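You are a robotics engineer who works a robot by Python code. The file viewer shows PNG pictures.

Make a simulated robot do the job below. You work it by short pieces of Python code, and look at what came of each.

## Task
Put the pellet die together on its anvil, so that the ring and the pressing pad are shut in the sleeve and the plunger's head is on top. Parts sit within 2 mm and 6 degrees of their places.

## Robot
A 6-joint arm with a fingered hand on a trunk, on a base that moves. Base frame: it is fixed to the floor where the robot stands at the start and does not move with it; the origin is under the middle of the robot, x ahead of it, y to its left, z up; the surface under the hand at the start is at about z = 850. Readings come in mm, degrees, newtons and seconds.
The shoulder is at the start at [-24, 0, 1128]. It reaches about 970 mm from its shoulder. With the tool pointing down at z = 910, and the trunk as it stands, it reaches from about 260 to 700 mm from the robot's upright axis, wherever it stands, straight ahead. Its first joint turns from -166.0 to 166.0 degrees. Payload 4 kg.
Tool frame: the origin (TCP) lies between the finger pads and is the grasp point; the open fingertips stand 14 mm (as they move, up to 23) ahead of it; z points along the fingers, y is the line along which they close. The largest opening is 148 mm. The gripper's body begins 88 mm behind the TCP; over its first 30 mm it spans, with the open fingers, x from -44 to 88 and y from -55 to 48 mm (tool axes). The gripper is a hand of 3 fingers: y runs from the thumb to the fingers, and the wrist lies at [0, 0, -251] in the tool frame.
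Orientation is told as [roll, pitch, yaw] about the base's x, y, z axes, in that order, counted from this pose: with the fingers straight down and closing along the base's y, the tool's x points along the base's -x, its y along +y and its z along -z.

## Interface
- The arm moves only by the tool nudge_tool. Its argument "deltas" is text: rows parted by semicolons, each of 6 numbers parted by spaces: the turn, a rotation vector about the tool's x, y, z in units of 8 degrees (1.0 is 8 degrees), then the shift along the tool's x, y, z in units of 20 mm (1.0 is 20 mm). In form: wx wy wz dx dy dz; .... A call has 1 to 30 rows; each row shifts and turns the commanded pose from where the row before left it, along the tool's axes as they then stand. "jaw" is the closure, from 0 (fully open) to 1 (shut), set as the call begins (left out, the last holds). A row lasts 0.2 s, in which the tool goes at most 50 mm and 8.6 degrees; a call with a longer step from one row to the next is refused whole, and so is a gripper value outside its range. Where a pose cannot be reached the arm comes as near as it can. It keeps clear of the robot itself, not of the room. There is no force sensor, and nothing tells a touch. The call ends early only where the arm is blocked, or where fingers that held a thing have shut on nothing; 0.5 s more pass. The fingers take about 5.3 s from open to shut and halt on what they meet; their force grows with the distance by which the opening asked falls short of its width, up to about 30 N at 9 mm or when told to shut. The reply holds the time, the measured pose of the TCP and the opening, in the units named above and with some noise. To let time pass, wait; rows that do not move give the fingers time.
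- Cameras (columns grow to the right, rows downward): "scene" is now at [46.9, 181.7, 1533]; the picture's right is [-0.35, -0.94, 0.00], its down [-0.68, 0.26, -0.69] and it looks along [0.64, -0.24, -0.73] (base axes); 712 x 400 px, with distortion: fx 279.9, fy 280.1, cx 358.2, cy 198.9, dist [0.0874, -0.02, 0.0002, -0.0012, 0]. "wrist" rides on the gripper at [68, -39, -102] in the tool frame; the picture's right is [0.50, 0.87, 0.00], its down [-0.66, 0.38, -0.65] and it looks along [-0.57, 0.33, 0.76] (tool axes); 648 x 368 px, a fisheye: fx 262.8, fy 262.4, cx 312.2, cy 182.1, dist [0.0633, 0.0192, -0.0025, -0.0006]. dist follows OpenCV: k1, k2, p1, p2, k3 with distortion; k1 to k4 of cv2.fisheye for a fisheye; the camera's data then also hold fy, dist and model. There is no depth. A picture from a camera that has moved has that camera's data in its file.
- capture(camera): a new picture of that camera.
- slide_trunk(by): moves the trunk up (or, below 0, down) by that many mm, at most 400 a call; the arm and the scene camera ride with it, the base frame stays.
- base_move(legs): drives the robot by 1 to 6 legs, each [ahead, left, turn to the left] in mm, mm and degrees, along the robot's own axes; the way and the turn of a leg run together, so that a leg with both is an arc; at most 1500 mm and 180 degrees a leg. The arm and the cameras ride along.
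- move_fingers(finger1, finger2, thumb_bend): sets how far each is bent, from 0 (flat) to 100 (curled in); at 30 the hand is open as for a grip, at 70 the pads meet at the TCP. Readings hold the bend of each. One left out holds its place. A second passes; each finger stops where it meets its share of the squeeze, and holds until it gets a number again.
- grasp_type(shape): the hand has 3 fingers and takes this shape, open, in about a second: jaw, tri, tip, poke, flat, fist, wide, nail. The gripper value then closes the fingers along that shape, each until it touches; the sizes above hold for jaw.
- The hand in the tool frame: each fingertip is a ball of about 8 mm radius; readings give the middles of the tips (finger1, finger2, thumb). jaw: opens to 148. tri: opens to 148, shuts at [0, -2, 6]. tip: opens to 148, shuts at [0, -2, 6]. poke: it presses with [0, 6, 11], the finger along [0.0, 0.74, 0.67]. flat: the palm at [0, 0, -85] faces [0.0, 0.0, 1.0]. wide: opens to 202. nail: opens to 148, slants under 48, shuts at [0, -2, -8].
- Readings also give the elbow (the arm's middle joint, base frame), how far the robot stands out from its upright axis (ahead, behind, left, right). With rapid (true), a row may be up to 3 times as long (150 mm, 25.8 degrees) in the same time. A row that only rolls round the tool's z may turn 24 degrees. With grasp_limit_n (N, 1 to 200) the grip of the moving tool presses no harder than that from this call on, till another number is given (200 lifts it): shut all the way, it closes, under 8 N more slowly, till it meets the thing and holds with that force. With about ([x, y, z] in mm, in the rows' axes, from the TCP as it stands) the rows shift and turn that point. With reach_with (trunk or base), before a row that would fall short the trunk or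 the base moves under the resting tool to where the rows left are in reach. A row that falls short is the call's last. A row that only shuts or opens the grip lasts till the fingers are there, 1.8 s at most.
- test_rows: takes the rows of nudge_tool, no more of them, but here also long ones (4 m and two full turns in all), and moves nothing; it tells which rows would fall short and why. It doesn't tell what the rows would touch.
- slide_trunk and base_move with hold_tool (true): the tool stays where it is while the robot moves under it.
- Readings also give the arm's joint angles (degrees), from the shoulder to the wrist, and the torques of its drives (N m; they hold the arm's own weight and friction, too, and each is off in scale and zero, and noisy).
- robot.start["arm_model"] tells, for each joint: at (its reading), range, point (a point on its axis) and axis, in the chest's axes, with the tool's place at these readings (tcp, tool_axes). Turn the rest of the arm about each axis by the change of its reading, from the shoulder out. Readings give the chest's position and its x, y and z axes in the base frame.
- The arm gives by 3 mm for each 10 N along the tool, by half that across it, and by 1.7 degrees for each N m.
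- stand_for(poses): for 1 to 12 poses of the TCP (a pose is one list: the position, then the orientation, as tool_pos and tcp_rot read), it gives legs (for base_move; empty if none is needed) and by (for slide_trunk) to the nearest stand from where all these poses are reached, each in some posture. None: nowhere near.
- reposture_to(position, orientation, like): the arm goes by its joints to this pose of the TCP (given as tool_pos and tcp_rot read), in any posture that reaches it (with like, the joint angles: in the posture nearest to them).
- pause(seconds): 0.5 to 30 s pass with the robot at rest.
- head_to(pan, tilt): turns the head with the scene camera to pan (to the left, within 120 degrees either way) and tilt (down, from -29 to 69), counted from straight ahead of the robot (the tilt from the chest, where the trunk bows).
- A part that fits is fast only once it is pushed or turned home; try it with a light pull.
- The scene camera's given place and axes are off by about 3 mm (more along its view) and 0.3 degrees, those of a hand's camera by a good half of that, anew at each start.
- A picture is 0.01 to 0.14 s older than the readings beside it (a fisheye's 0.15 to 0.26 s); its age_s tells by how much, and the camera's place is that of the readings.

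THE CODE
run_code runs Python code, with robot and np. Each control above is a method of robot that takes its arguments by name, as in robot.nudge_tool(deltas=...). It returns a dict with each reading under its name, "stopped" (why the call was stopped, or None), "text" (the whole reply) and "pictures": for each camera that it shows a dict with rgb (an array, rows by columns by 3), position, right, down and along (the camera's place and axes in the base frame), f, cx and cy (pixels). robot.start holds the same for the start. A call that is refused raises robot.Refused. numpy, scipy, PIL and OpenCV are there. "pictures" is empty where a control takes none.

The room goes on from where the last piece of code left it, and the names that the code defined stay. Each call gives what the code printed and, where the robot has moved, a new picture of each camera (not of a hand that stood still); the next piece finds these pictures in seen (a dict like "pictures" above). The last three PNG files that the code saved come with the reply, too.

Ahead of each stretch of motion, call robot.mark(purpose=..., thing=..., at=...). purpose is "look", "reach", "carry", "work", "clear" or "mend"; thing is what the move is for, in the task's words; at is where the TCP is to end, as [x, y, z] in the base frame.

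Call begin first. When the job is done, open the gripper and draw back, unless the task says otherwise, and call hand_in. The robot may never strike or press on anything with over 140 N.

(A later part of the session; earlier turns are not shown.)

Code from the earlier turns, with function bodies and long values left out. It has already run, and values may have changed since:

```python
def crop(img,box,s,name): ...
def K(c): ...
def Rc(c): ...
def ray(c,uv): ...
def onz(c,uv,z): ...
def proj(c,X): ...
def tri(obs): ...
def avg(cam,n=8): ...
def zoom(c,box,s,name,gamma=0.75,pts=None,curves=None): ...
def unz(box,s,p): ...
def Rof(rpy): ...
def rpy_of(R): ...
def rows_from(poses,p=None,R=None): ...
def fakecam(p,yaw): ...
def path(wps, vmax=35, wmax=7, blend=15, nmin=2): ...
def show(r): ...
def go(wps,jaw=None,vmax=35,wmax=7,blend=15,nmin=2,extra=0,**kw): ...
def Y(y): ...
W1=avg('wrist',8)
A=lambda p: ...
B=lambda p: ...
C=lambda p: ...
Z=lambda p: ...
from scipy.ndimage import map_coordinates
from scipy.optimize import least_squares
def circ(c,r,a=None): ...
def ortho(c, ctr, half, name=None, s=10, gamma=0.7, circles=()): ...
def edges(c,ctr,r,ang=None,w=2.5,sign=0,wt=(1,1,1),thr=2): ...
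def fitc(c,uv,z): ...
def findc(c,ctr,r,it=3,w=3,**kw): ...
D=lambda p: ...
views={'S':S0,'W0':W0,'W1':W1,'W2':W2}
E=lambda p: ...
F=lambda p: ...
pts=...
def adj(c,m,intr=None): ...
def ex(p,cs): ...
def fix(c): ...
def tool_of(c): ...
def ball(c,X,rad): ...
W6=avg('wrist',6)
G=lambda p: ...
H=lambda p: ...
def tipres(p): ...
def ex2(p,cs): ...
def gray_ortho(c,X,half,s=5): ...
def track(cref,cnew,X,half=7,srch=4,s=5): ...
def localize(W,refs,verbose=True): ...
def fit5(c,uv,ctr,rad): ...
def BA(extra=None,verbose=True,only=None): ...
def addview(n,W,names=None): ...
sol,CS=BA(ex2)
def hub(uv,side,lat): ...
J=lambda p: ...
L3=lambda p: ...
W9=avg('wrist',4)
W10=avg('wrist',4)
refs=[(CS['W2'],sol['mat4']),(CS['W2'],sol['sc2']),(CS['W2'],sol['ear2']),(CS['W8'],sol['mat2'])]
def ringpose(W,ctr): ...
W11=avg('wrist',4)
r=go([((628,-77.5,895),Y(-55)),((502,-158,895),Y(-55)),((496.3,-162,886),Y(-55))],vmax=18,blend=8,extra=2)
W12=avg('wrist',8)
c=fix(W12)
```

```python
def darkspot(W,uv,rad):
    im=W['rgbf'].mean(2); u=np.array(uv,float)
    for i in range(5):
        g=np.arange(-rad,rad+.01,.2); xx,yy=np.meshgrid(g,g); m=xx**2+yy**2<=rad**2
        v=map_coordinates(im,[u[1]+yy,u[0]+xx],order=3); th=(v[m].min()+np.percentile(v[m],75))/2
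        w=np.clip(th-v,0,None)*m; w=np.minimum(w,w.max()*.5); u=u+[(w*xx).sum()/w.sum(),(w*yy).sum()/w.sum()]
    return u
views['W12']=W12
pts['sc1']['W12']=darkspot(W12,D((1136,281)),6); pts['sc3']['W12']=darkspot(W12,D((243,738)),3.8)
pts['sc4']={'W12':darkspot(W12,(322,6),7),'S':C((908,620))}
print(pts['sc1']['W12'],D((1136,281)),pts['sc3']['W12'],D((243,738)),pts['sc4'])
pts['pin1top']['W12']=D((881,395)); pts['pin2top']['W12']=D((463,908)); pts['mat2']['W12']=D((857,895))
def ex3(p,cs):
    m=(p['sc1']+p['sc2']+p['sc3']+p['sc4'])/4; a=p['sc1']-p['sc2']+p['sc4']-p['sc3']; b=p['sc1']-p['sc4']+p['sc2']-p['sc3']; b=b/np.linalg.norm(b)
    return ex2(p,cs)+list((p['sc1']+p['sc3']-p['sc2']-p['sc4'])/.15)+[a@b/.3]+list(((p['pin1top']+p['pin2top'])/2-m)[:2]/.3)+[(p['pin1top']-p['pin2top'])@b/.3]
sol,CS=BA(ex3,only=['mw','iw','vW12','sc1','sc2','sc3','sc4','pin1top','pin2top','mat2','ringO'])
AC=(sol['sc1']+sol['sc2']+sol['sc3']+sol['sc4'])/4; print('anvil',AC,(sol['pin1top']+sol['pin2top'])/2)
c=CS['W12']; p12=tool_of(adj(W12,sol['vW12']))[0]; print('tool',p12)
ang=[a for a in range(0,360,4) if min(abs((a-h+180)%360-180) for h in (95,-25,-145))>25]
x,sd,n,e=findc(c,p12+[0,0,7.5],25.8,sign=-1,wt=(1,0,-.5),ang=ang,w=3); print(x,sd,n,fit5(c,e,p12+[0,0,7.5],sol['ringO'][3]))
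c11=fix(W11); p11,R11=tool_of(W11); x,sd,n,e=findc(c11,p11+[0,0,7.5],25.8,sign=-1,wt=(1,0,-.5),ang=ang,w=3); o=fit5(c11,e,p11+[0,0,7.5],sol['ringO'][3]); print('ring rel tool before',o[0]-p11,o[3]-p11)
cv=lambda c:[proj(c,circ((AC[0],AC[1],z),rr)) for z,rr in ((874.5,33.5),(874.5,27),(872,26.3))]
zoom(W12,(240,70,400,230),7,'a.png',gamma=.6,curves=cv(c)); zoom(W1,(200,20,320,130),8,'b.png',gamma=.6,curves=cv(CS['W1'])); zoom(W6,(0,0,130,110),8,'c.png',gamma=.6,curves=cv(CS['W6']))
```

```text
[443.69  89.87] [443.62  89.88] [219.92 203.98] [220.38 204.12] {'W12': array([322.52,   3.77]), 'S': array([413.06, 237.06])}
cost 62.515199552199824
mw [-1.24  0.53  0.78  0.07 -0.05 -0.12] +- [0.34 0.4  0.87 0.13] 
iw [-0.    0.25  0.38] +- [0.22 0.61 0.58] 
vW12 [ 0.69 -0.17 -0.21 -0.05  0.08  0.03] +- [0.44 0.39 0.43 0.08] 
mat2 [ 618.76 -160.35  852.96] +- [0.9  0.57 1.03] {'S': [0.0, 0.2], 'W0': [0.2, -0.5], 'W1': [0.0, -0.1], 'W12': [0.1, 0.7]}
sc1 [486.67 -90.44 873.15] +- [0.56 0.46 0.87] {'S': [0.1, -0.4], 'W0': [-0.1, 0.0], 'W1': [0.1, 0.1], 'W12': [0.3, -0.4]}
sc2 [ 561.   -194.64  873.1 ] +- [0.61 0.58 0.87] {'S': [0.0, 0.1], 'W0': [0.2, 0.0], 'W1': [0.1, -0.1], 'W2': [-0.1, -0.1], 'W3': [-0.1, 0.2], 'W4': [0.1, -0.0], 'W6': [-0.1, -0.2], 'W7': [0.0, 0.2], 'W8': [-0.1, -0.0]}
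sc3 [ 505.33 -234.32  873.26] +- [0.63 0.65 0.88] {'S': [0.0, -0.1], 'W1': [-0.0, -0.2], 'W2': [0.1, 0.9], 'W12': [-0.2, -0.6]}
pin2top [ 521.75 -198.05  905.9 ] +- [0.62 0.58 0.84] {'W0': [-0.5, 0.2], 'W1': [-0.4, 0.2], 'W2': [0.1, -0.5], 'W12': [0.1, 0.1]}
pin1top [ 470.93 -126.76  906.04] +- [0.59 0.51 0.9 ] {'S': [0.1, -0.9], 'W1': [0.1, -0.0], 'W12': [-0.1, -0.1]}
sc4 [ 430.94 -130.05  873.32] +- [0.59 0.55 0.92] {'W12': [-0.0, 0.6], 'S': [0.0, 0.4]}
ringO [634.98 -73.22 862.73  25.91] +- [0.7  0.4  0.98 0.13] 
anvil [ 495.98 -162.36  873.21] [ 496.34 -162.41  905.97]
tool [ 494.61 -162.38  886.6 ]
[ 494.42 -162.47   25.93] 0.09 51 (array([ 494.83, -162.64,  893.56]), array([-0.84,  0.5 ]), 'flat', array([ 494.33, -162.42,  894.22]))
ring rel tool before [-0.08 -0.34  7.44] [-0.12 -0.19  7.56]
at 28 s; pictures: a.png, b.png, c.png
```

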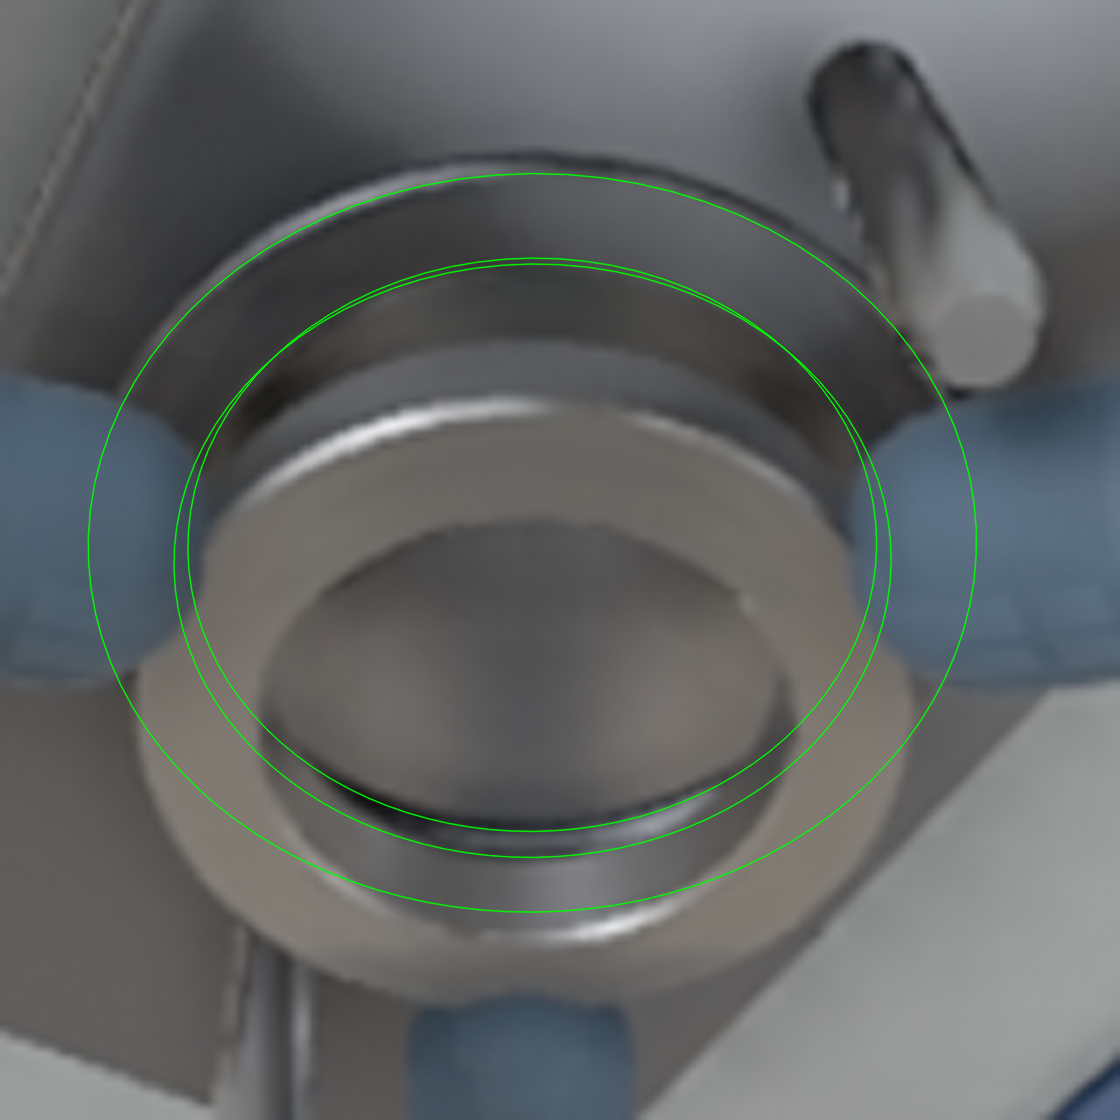

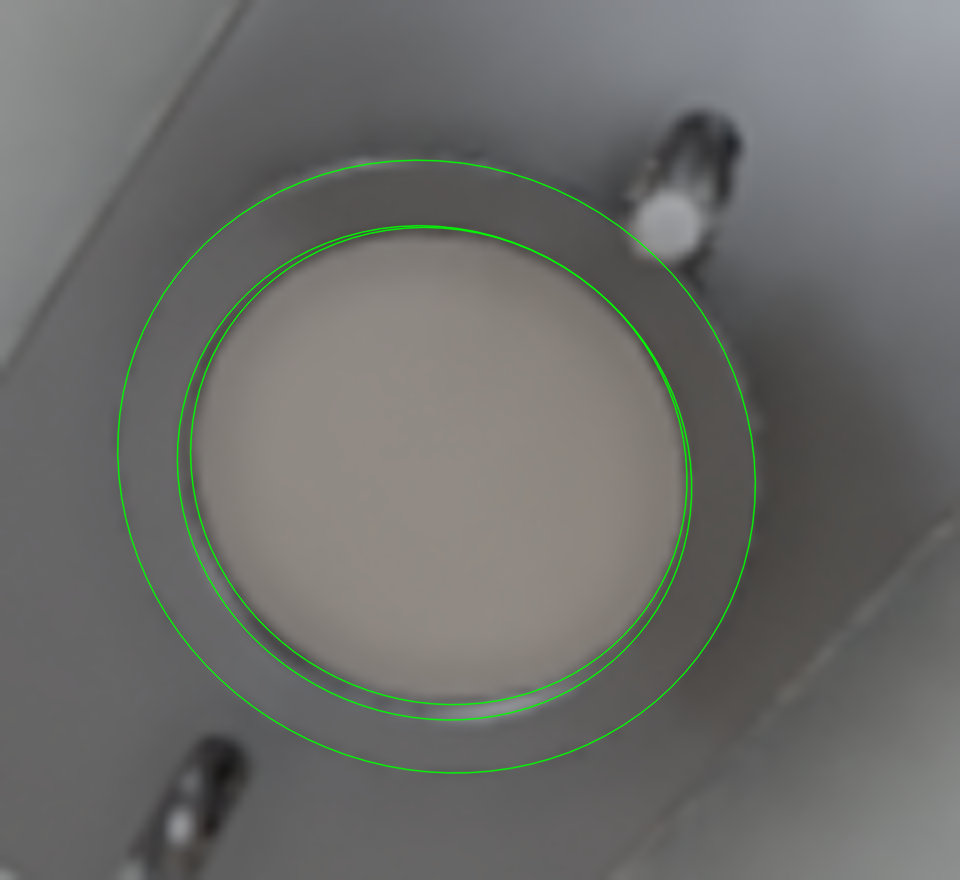

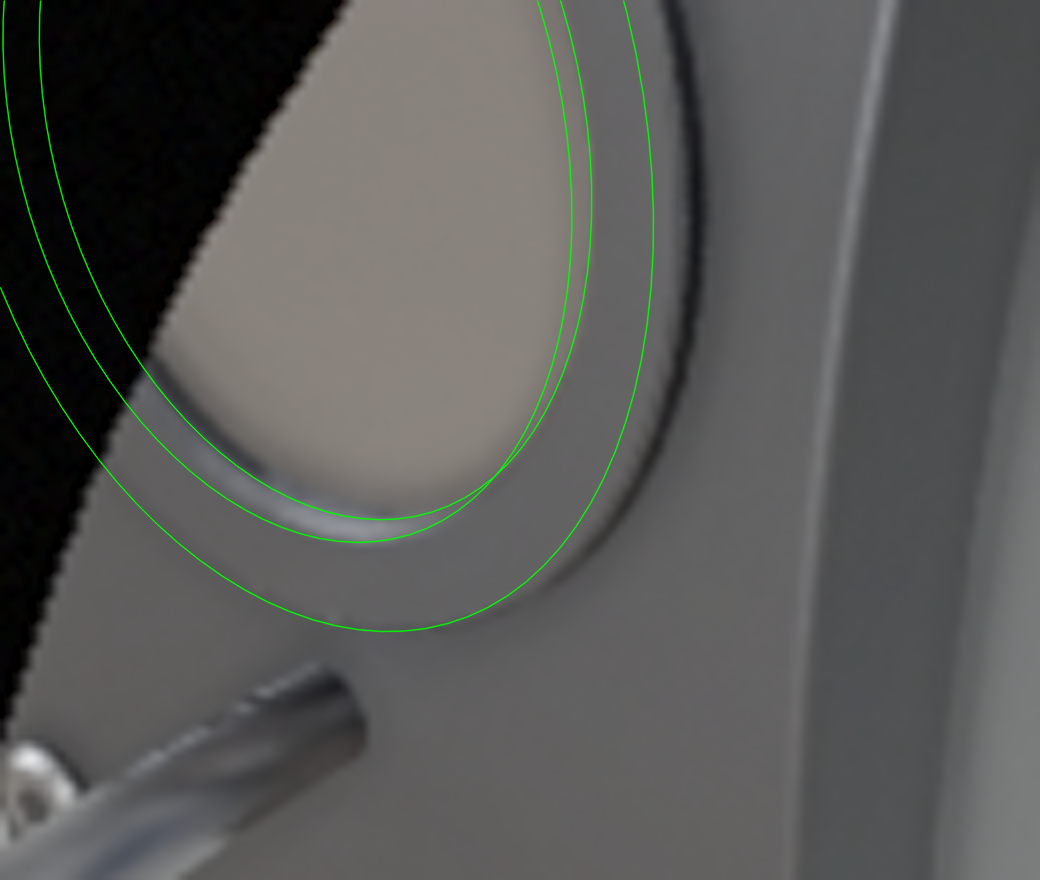

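```python
robot.mark(purpose='carry',thing='ring',at=[496,-162,876])
r=go([((497.9,-161.9,876.5),Y(-55))],vmax=5,extra=3)
W13=avg('wrist',8); W13['r']=r
arefs=[(CS['W12'],sol[k]) for k in ('sc1','sc3','sc4','mat2')]
def aloc(W,verbose=True,names=('sc1','sc2','sc3','sc4')):
    c=fix(W); ob=[]
    for k in names:
        u=proj(c,sol[k])[0]
        if not(8<u[0]<640 and 5<u[1]<360): continue
        uv,q=track(CS['W12' if k!='sc2' else 'W1'],c,sol[k],half=5)
        if q>.75: ob.append((k,darkspot(W,uv,2.9*263/np.linalg.norm(sol[k]-c['position']))))
    def res(v):
        cc=adj(W,sol['mw']+v,sol['iw']); return np.concatenate([v/[.8,.8,.8,.08,.08,.08]]+[(proj(cc,sol[k])[0]-uv)/.3 for k,uv in ob])
    f=least_squares(res,np.zeros(6),loss='soft_l1',f_scale=2)
    if verbose: print([k for k,_ in ob],'v',f.x,'res',f.fun[6:]*.3)
    return adj(W,sol['mw']+f.x,sol['iw']),tool_of(adj(W,f.x))
print(aloc(W12,names=('sc1','sc3','sc4'))[1][0])
c,(p,R)=aloc(W13,names=('sc1','sc3','sc4')); print(p)
x,sd,n,e=findc(c,p+[0,0,7.5],25.8,sign=-1,wt=(1,0,-.5),ang=ang,w=3); print(x,sd,n,fit5(c,e,p+[0,0,7.5],sol['ringO'][3]))
zoom(W13,(240,80,400,240),7,'a.png',gamma=.6)
```

```text
stopped None | t 29.0 pos [497.3, -160.9, 875.4] cmd [ 497.9 -161.9  876.5] rot [0.0, 0.0, -54.7] w 48.5 bend [61.0, 62.0, 50.0] 
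 tips [[26.7, 16.5, -8.7], [-26.7, 14.3, -8.3], [-0.2, -31.9, -6.8]] 
 tq [0.0, -21.73, -1.25, -6.31, -0.11, -0.01, 0.12] q [17.3, 38.1, 0.0, 94.2, 3.4, 40.6, -55.1] chest [-53.0, 0.6, 1132.4]
['sc1', 'sc3'] v [ 0.88 -0.25 -0.38  0.02  0.01  0.04] res [ 0.1   0.07 -0.05 -0.13]
[ 494.35 -162.22  886.58]
['sc1', 'sc3'] v [-0.67 -0.57 -1.13  0.04 -0.04  0.11] res [ 0.14  0.18 -0.28 -0.33]
[ 497.06 -161.88  875.53]
[ 496.86 -162.01   25.89] 0.1 51 (array([ 497.39, -162.09,  882.39]), array([-0.57,  0.91]), 'flat', array([ 496.9 , -162.04,  882.97]))
at 29 s; pictures: scene, wrist, a.png
```

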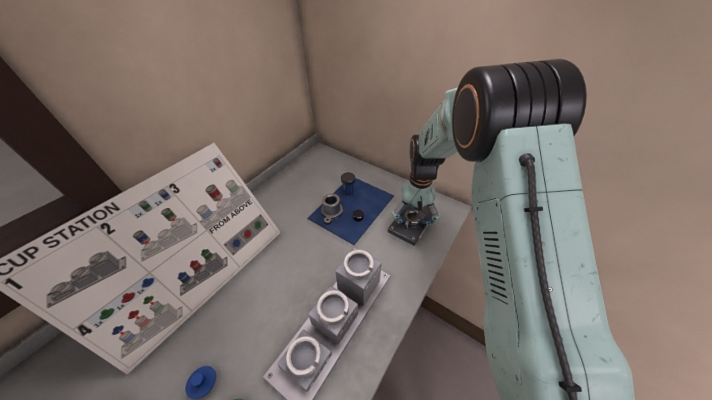

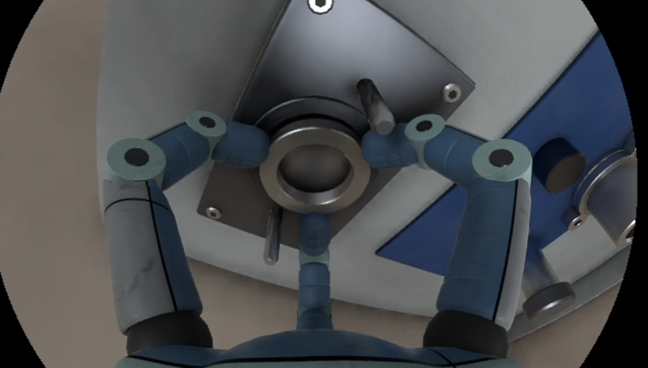

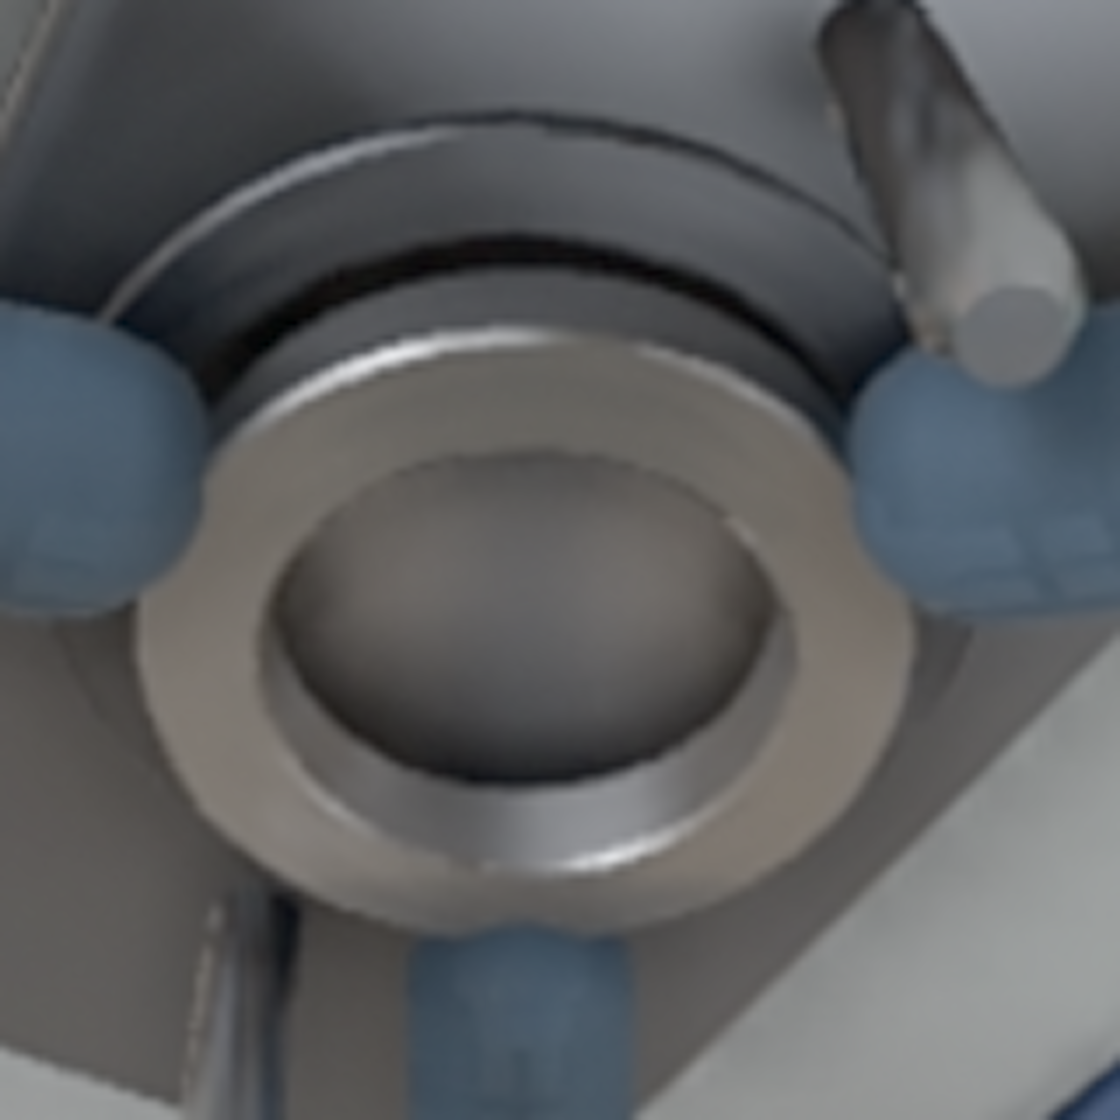

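```python
robot.mark(purpose='carry',thing='ring',at=[496,-162,874])
r=go([((496.8,-162.3,874.8),Y(-55))],vmax=5,extra=2)
W14=avg('wrist',8); W14['r']=r
c,(p,R)=aloc(W14,names=('sc1','sc3')); print(p)
x,sd,n,e=findc(c,p+[0,0,7.5],25.8,sign=-1,wt=(1,0,-.5),ang=ang,w=3); print(x,sd,n,fit5(c,e,p+[0,0,7.5],sol['ringO'][3]))
zoom(W14,(240,80,400,240),7,'a.png',gamma=.6)
```

```text
stopped None | t 29.9 pos [496.2, -161.8, 873.0] cmd [ 496.8 -162.3  874.8] rot [0.0, 0.0, -54.7] w 48.5 bend [61.0, 62.0, 50.0] 
 tips [[26.7, 16.5, -8.7], [-26.7, 14.3, -8.3], [-0.2, -31.9, -6.8]] 
 tq [-0.08, -20.92, -1.33, -6.15, -0.15, -0.03, 0.11] q [17.4, 38.2, 0.0, 94.5, 3.5, 40.3, -55.2] chest [-53.0, 0.6, 1132.4]
['sc1', 'sc3'] v [-0.48 -0.9  -1.12  0.04 -0.03  0.06] res [ 0.11  0.09 -0.2  -0.21]
[ 495.53 -162.54  874.26]
[ 495.34 -162.64   25.91] 0.09 51 (array([ 495.73, -162.7 ,  881.27]), array([-0.47,  0.69]), 'flat', array([ 495.32, -162.65,  881.78]))
at 30 s; pictures: scene, wrist, a.png
```

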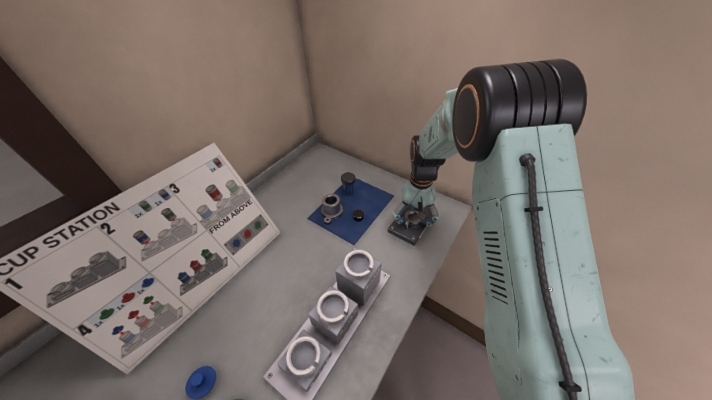

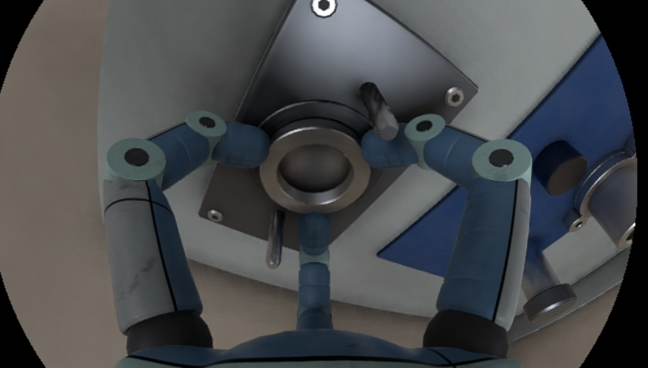

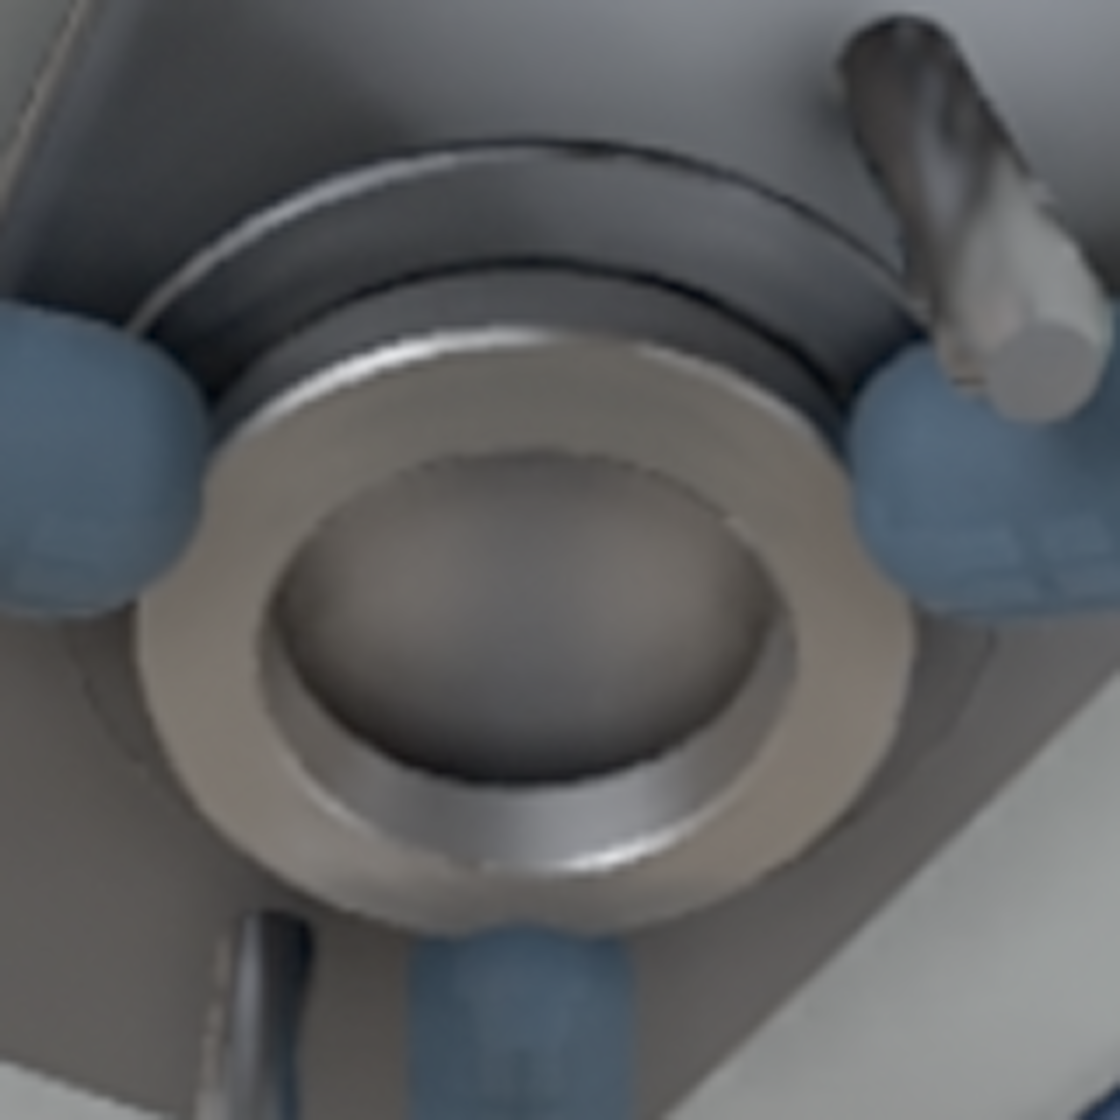

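```python
r=go([((497.1,-162.1,874.0),Y(-55))],nmin=1)
robot.mark(purpose='clear',thing='ring',at=[497,-162,884])
r=go([((497.1,-162.1,885),Y(-55))],jaw=0.60,nmin=3,extra=2)
W15=avg('wrist',8); W15['r']=r
c,(p,R)=aloc(W15,names=('sc1','sc3')); print(p)
x,sd,n,e=findc(c,(496,-162.4,879.5),25.9,sign=-1,wt=(1,0,-.5),ang=ang,w=3); print(x,sd,n,fit5(c,e,(496,-162.4,879.5),sol['ringO'][3]))
zoom(W15,(240,70,400,230),7,'a.png',gamma=.6)
```

```text
stopped None | t 30.3 pos [496.2, -161.8, 872.8] cmd [ 497.1 -162.1  874. ] rot [0.0, 0.0, -54.7] w 48.5 bend [61.0, 62.0, 50.0] 
 tips [[26.7, 16.5, -8.7], [-26.7, 14.3, -8.3], [-0.2, -31.9, -6.8]] 
 tq [0.09, -20.77, -1.27, -6.25, -0.13, -0.06, 0.11] q [17.4, 38.2, 0.0, 94.5, 3.5, 40.2, -55.2] chest [-53.0, 0.6, 1132.4]
stopped None | t 31.6 pos [497.8, -160.9, 884.6] cmd [ 497.1 -162.1  885. ] rot [0.0, 0.0, -54.7] w 58.1 bend [56.0, 56.0, 46.0] 
 tips [[32.0, 18.7, -1.8], [-32.3, 19.2, -2.0], [-0.3, -36.4, -1.9]] 
 tq [-0.04, -20.43, -1.2, -6.34, -0.13, 0.03, 0.12] q [17.4, 37.0, 0.0, 94.5, 3.4, 41.4, -55.1] chest [-53.0, 0.6, 1132.4]
['sc1', 'sc3'] v [-0.42 -0.26  0.3   0.01 -0.02  0.03] res [ 0.    0.08 -0.05 -0.13]
[ 495.72 -162.44  885.11]
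[ 494.8  -161.76   25.45] 0.08 51 (array([ 496.39, -162.48,  877.01]), array([-0.76,  0.32]), 'flat', array([ 496.03, -162.29,  877.6 ]))
at 32 s; pictures: scene, wrist, a.png
```

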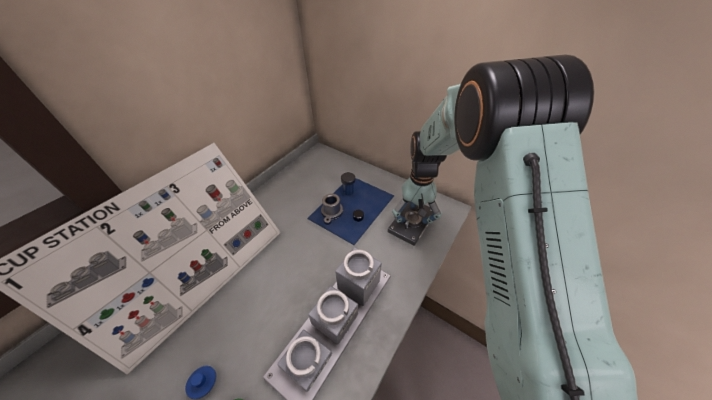

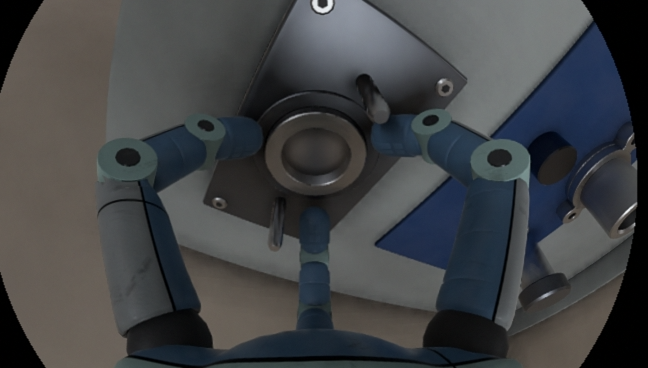

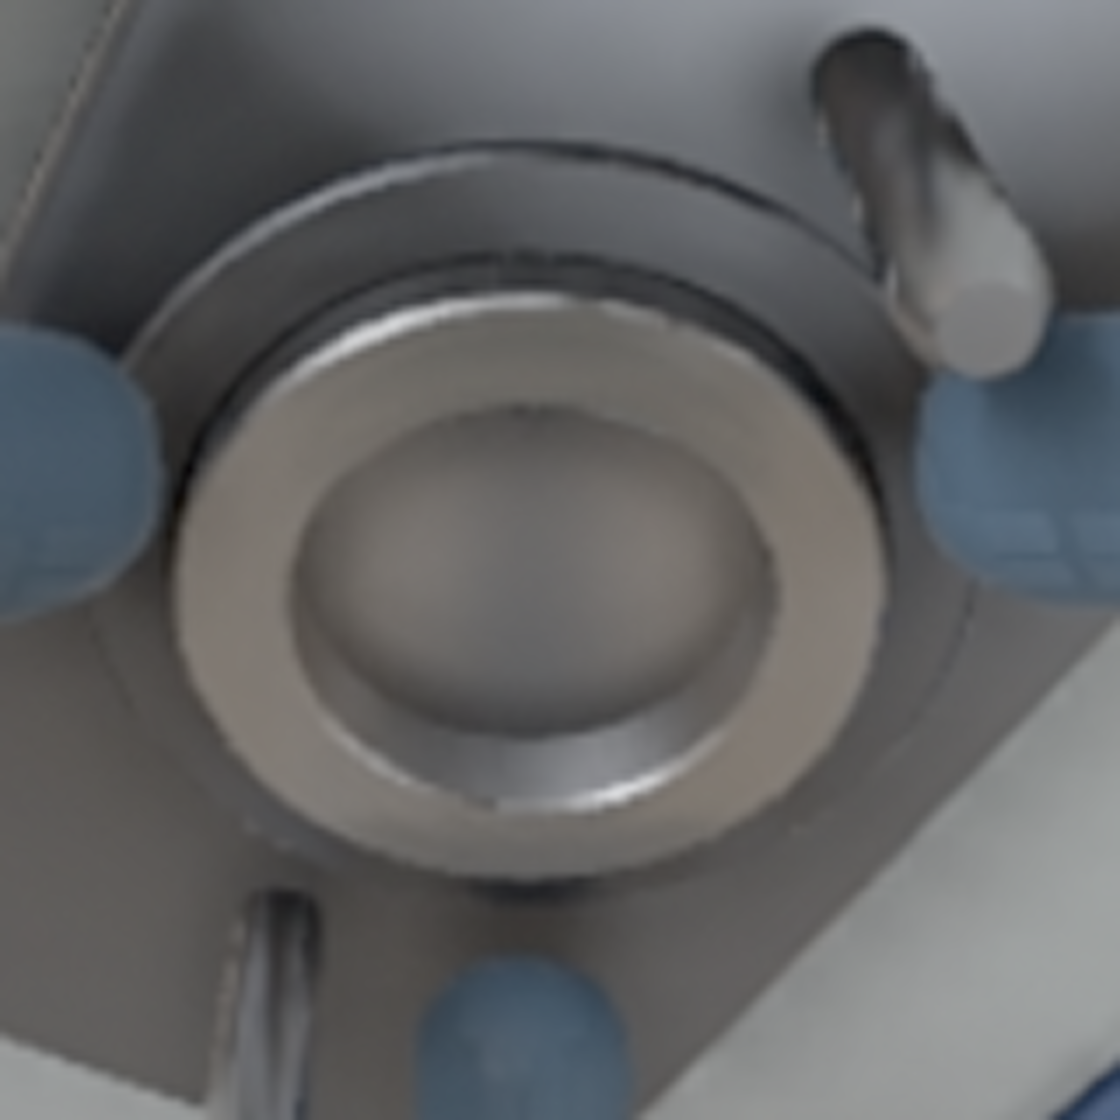

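```python
c15=c
print('ring in',findc(c15,(496,-162.4,877.4),17.6,sign=0,ang=np.arange(100,215,4))[:3])
for z in (872,875,878):
    print(z,'pad W1',findc(CS['W1'],onz(CS['W1'],B((594,474)),z),17,sign=-1,wt=(1,0,-1))[:3], 'W12',onz(CS['W12'],(555,166),z))
zoom(W14,(500,110,648,330),5,'a.png',gamma=.55); zoom(W10,(340,0,648,200),4,'b.png',gamma=.55)
for z in (906,909,912):
    for k in ('W0','W2','W6','S'):
        cc=CS[k]; ctr=onz(CS['W0'],Z((759,727)),z)
        a=np.arange(0,360,5); uv=proj(cc,circ(ctr,25,a)); 
        if k!='S': a=a[(np.hypot(uv[:,0]-312,uv[:,1]-182)<318)&(uv[:,1]>4)]
        print(z,k,findc(cc,ctr,25,sign=-1,wt=(1,0,-1),ang=a,w=5 if k!='S' else 2,thr=1)[:3])
```

```text
ring in (array([ 496.98, -162.57,   18.57]), np.float64(0.1), 29)
872 pad W1 (array([571.06, -11.89,  17.25]), np.float64(0.14), 56) W12 [572.66 -10.53 872.  ]
875 pad W1 (array([569.2 , -13.13,  17.01]), np.float64(0.14), 56) W12 [568.81 -13.64 875.  ]
878 pad W1 (array([567.35, -14.37,  16.76]), np.float64(0.11), 57) W12 [564.95 -16.76 878.  ]
906 W0 (array([626.18,  55.48,  27.4 ]), np.float64(0.2), 72)
906 W2 (array([624.8 ,  62.38,  28.62]), np.float64(0.14), 46)
906 W6 (array([625.78,  63.21,  28.78]), np.float64(0.13), 42)
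906 S (array([624.58,  57.3 ,  26.11]), np.float64(0.76), 55)
909 W0 (array([623.58,  56.18,  27.14]), np.float64(0.21), 72)
909 W2 (array([623.26,  58.24,  26.97]), np.float64(0.06), 33)
909 W6 (array([623.51,  59.23,  27.64]), np.float64(0.11), 40)
909 S (array([621.84,  57.79,  26.04]), np.float64(0.75), 55)
912 W0 (array([620.99,  56.87,  26.88]), np.float64(0.2), 72)
912 W2 (array([622.54,  56.11,  25.61]), np.float64(0.16), 36)
912 W6 (array([622.48,  55.75,  25.31]), np.float64(0.13), 31)
912 S (array([619.05,  58.49,  25.85]), np.float64(0.74), 55)
at 32 s; pictures: a.png, b.png
```

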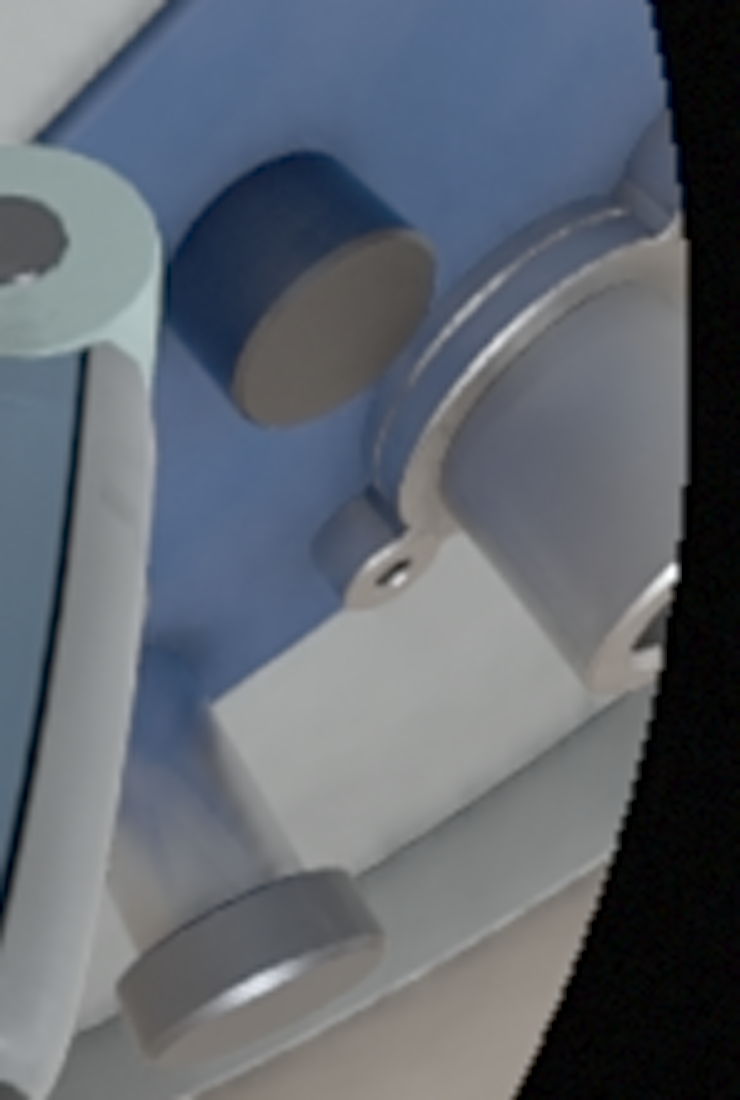

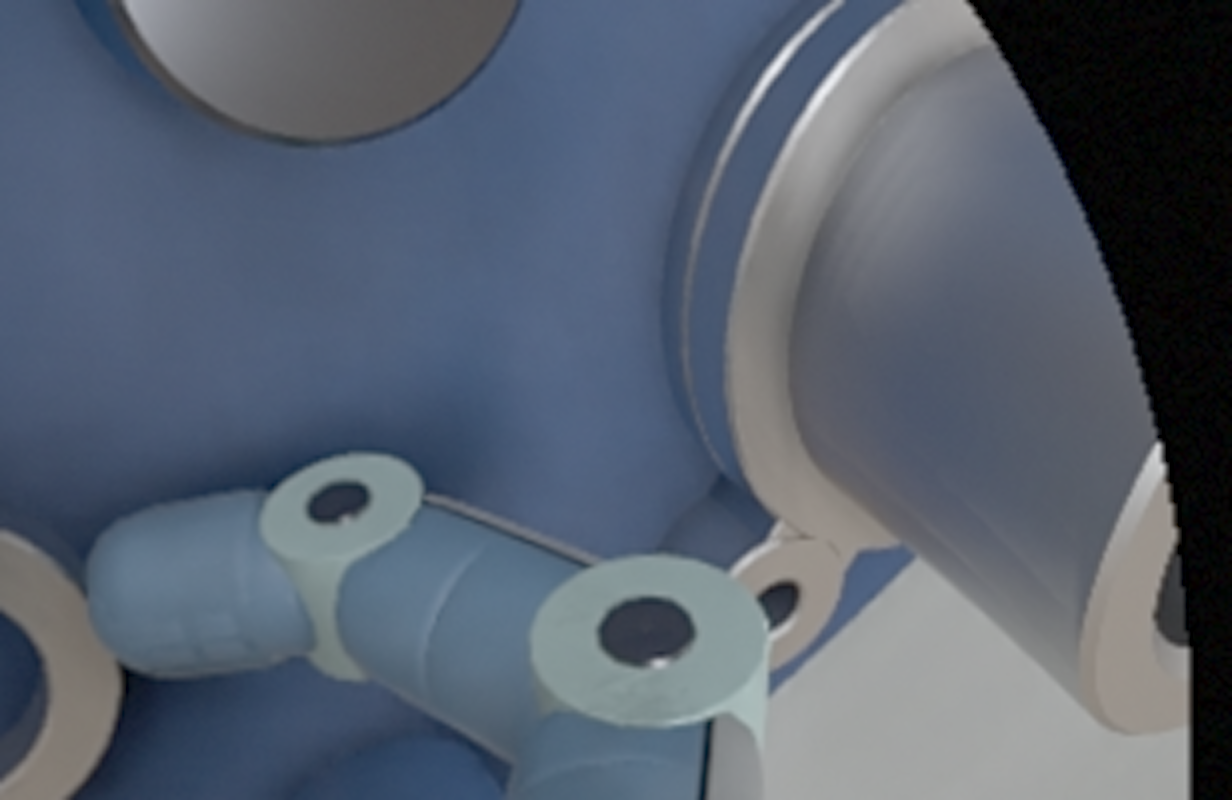

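```python
robot.mark(purpose='reach',thing='pressing pad',at=[570,-13,861])
r=go([((497.5,-161.5,932),Y(-55)),((525,-105,932),Y(-55)),((570.3,-13,905),Y(-55)),((570.3,-12.8,861),Y(-55))],jaw=0.69,vmax=25,blend=9,extra=2)
W16=avg('wrist',8); W16['r']=r
c=fix(W16); p,R=tool_of(W16); print(p)
x,sd,n,e=findc(c,(569.7,-12.8,874.2),17,sign=-1,wt=(1,0,-1),w=5,thr=1); print(x,sd,n,fit5(c,e,(569.7,-12.8,874.2),17.05))
zoom(W16,(220,80,420,260),5,'a.png',gamma=.6,curves=[proj(c,circ((x[0],x[1],874.2),x[2]))])
```

```text
stopped None | t 35.1 pos [569.8, -10.1, 860.5] cmd [570.3 -12.8 861. ] rot [0.0, 0.0, -54.7] w 47.8 bend [62.0, 62.0, 50.0] 
 tips [[27.0, 15.9, -8.5], [-27.0, 16.4, -8.3], [0.1, -30.9, -7.9]] 
 tq [-0.65, -23.19, -1.29, -6.29, -0.13, -0.04, 0.1] q [1.1, 45.1, 0.0, 81.7, 0.2, 45.8, -36.5] chest [-53.1, 0.6, 1132.4]
[569.61 -11.13 859.28]
[568.32 -11.2   16.87] 0.15 53 (array([569.7 , -11.88, 872.31]), array([-1.27,  0.59]), 'flat', array([568.99, -11.49, 873.36]))
at 35 s; pictures: scene, wrist, a.png
```

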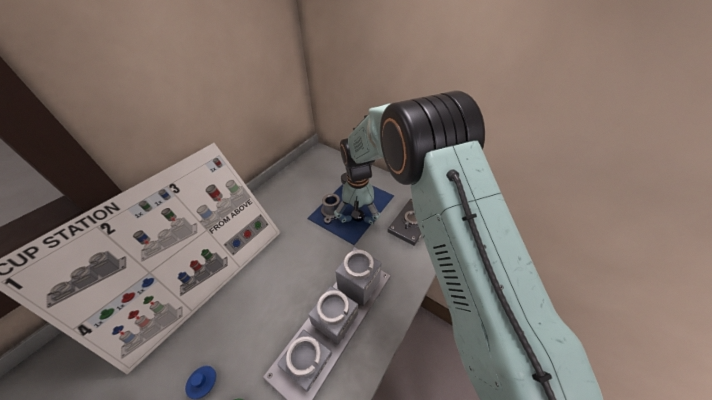

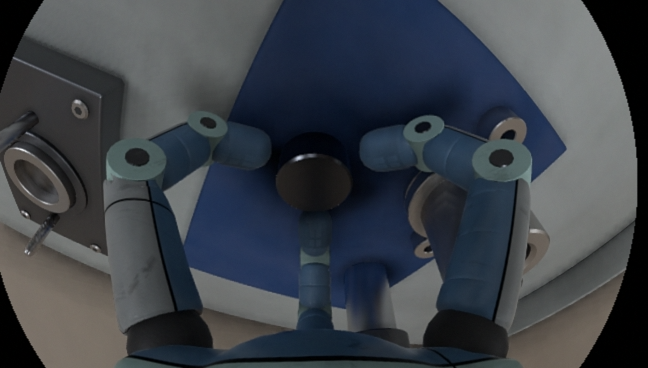

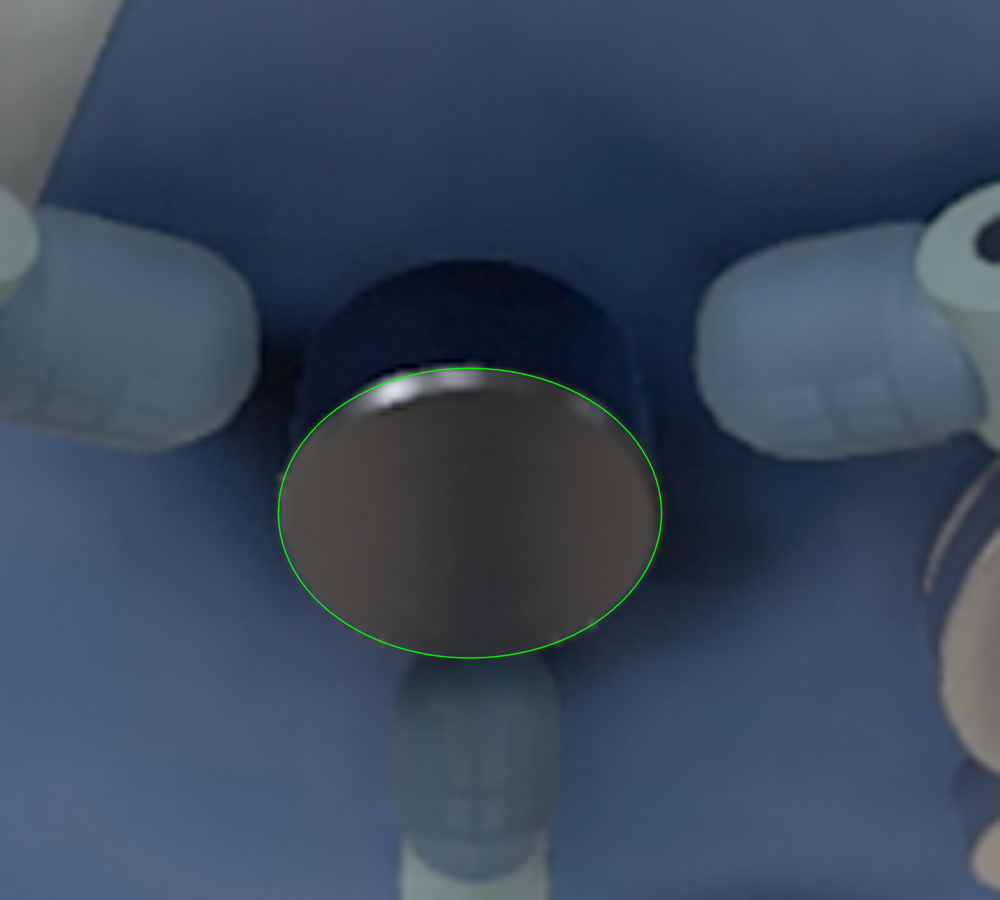

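```python
r=robot.nudge_tool(deltas='0 0 0 0 0 0',jaw=1.0,grasp_limit_n=8); show(r)
W17=avg('wrist',4); W17['r']=r
def padrel(W):
    c=fix(W); p,R=tool_of(W)
    x,sd,n,e=findc(c,p+[0,0,14],17,sign=-1,wt=(1,0,-1),w=5,thr=1,ang=ang); o=fit5(c,e,p+[0,0,14],17.05); print('pad rel',o[0]-p,o[1],o[3]-p,sd,n)
padrel(W17)
zoom(W17,(220,80,420,260),5,'a.png',gamma=.6)
if 27<r['width']<36:
    robot.mark(purpose='carry',thing='pressing pad',at=[570,-13,874])
    r=go([((570.3,-12.8,874),Y(-55))],vmax=7,extra=1)
    W18=avg('wrist',4); W18['r']=r; padrel(W18)
    zoom(W18,(220,80,420,260),5,'b.png',gamma=.6)
```

```text
stopped None | t 36.6 pos [570.0, -10.2, 860.4] cmd [570.3 -12.8 861. ] rot [0.0, 0.0, -54.7] w 31.9 bend [67.0, 67.0, 54.0] 
 tips [[19.6, 10.8, -9.5], [-20.2, 11.1, -8.8], [-0.2, -24.5, -9.0]] 
 tq [-0.72, -23.17, -1.19, -6.66, -0.14, 0.09, 0.11] q [1.1, 45.1, 0.0, 81.6, 0.2, 45.8, -36.5] chest [-52.9, 0.6, 1132.4]
pad rel [ 2.85 -2.52 10.84] [ 0.38 -2.01] [ 3.47 -2.54 10.15] 0.15 44
stopped None | t 37.9 pos [571.1, -13.5, 872.8] cmd [570.3 -12.8 874. ] rot [0.0, 0.0, -54.7] w 30.9 bend [68.0, 68.0, 54.0] 
 tips [[19.6, 10.8, -9.5], [-19.3, 11.2, -9.3], [-0.2, -24.5, -9.0]] 
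 tq [-0.77, -22.95, -1.22, -7.22, -0.14, -0.01, 0.11] q [1.2, 43.9, 0.0, 81.7, 0.2, 46.9, -36.6] chest [-52.9, 0.6, 1132.4]
pad rel [ 1.39 -1.48 12.47] [ 1.94 -0.93] [ 2.63 -2.   11.  ] 0.15 44
at 38 s; pictures: scene, wrist, a.png, b.png
```

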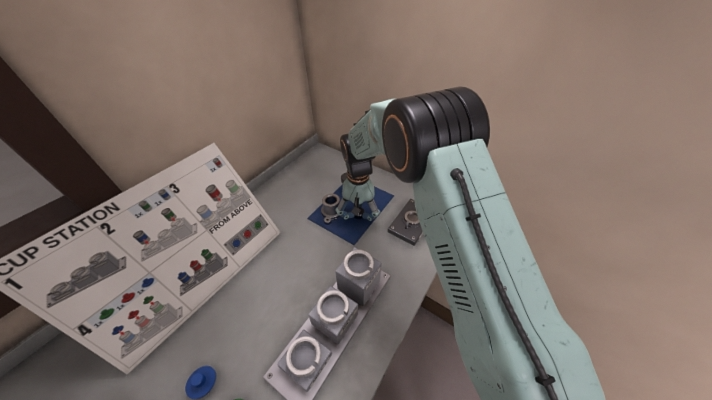

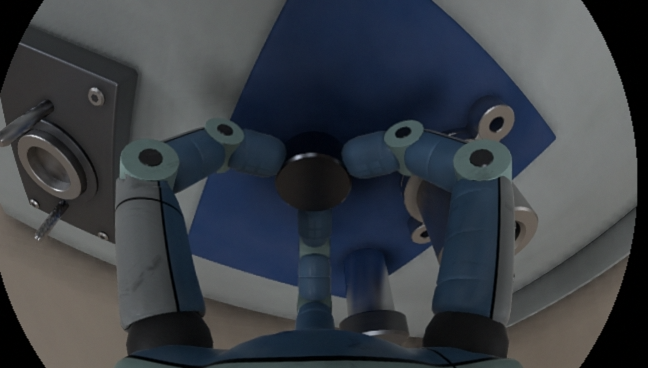

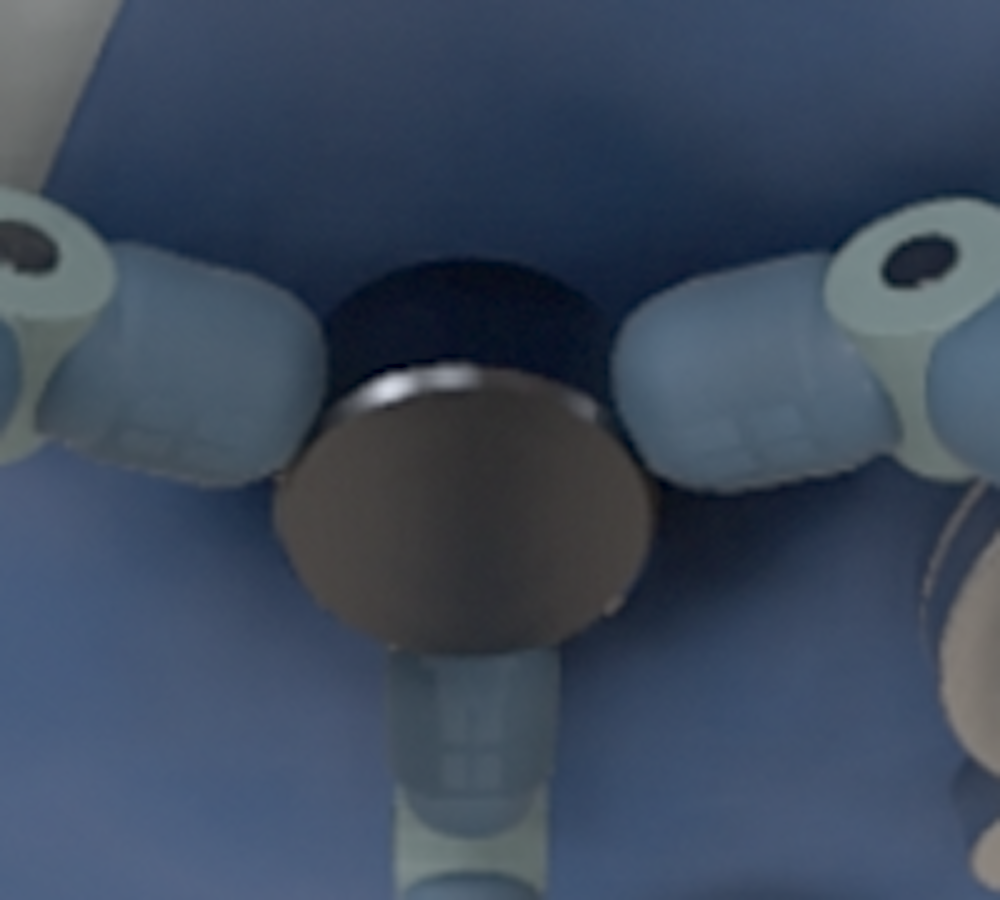

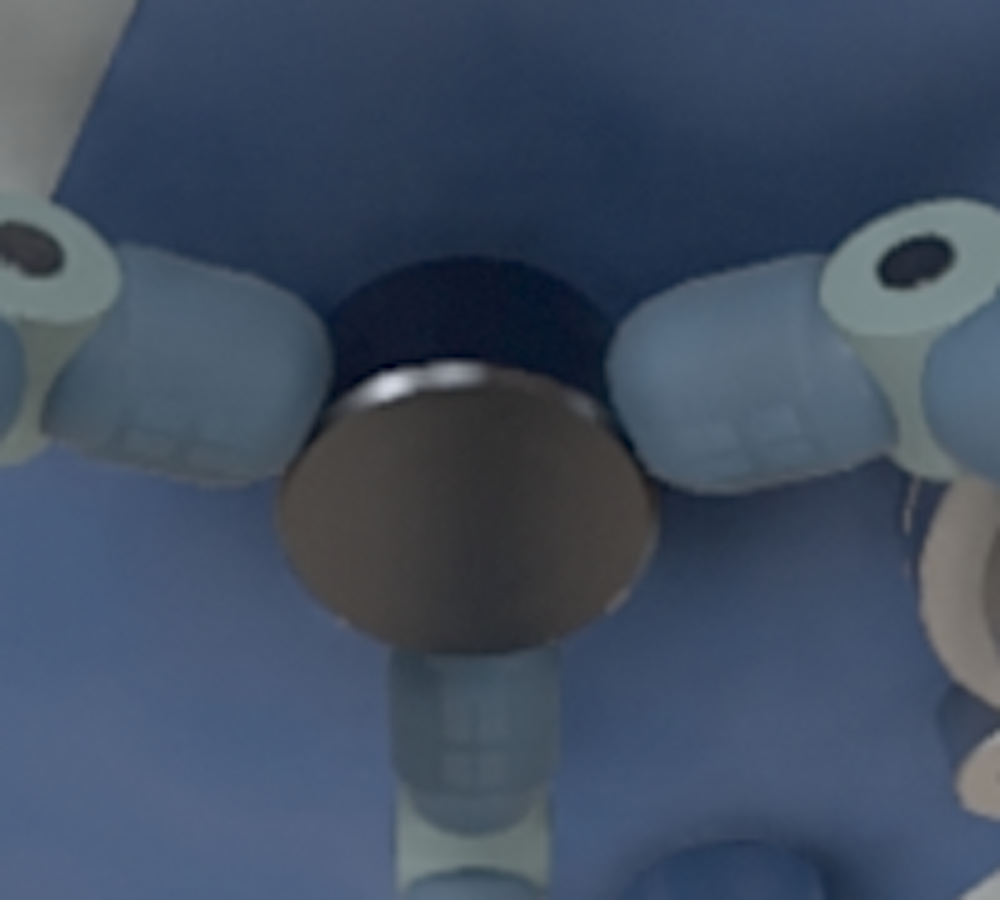

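```python
robot.mark(purpose='carry',thing='pressing pad',at=[496,-162,887])
r=go([((568,-18,925),Y(-55)),((525,-105,934),Y(-55)),((497.3,-162,932),Y(-55)),((497.3,-162,887.5),Y(-55))],vmax=20,blend=9,extra=3)
W19=avg('wrist',8); W19['r']=r
c,(p,R)=aloc(W19,names=('sc1','sc3')); print(p)
zoom(W19,(240,90,400,240),7,'a.png',gamma=.6,curves=[proj(c,circ(p+[-.6,-.4,14.1],17.05)),proj(c,circ(p+[-.6,-.4,-5],17.05))])
zoom(W19,(240,90,400,240),7,'b.png',gamma=.6)
```

```text
stopped None | t 42.2 pos [497.0, -162.7, 886.1] cmd [ 497.3 -162.   887.5] rot [-0.3, -0.2, -55.2] w 31.1 bend [68.0, 68.0, 54.0] 
 tips [[19.0, 10.4, -8.4], [-19.3, 11.2, -9.3], [-0.2, -24.5, -9.0]] 
 tq [-0.05, -21.89, -1.19, -6.5, -0.15, 0.02, 0.14] q [17.3, 36.9, 0.0, 94.2, 2.8, 41.7, -54.0] chest [-52.9, 0.6, 1132.4]
['sc1', 'sc3'] v [-1.23  0.01 -0.63  0.01 -0.05  0.05] res [ 0.08  0.12 -0.22 -0.16]
[ 496.97 -162.96  886.92]
at 42 s; pictures: scene, wrist, a.png, b.png
```

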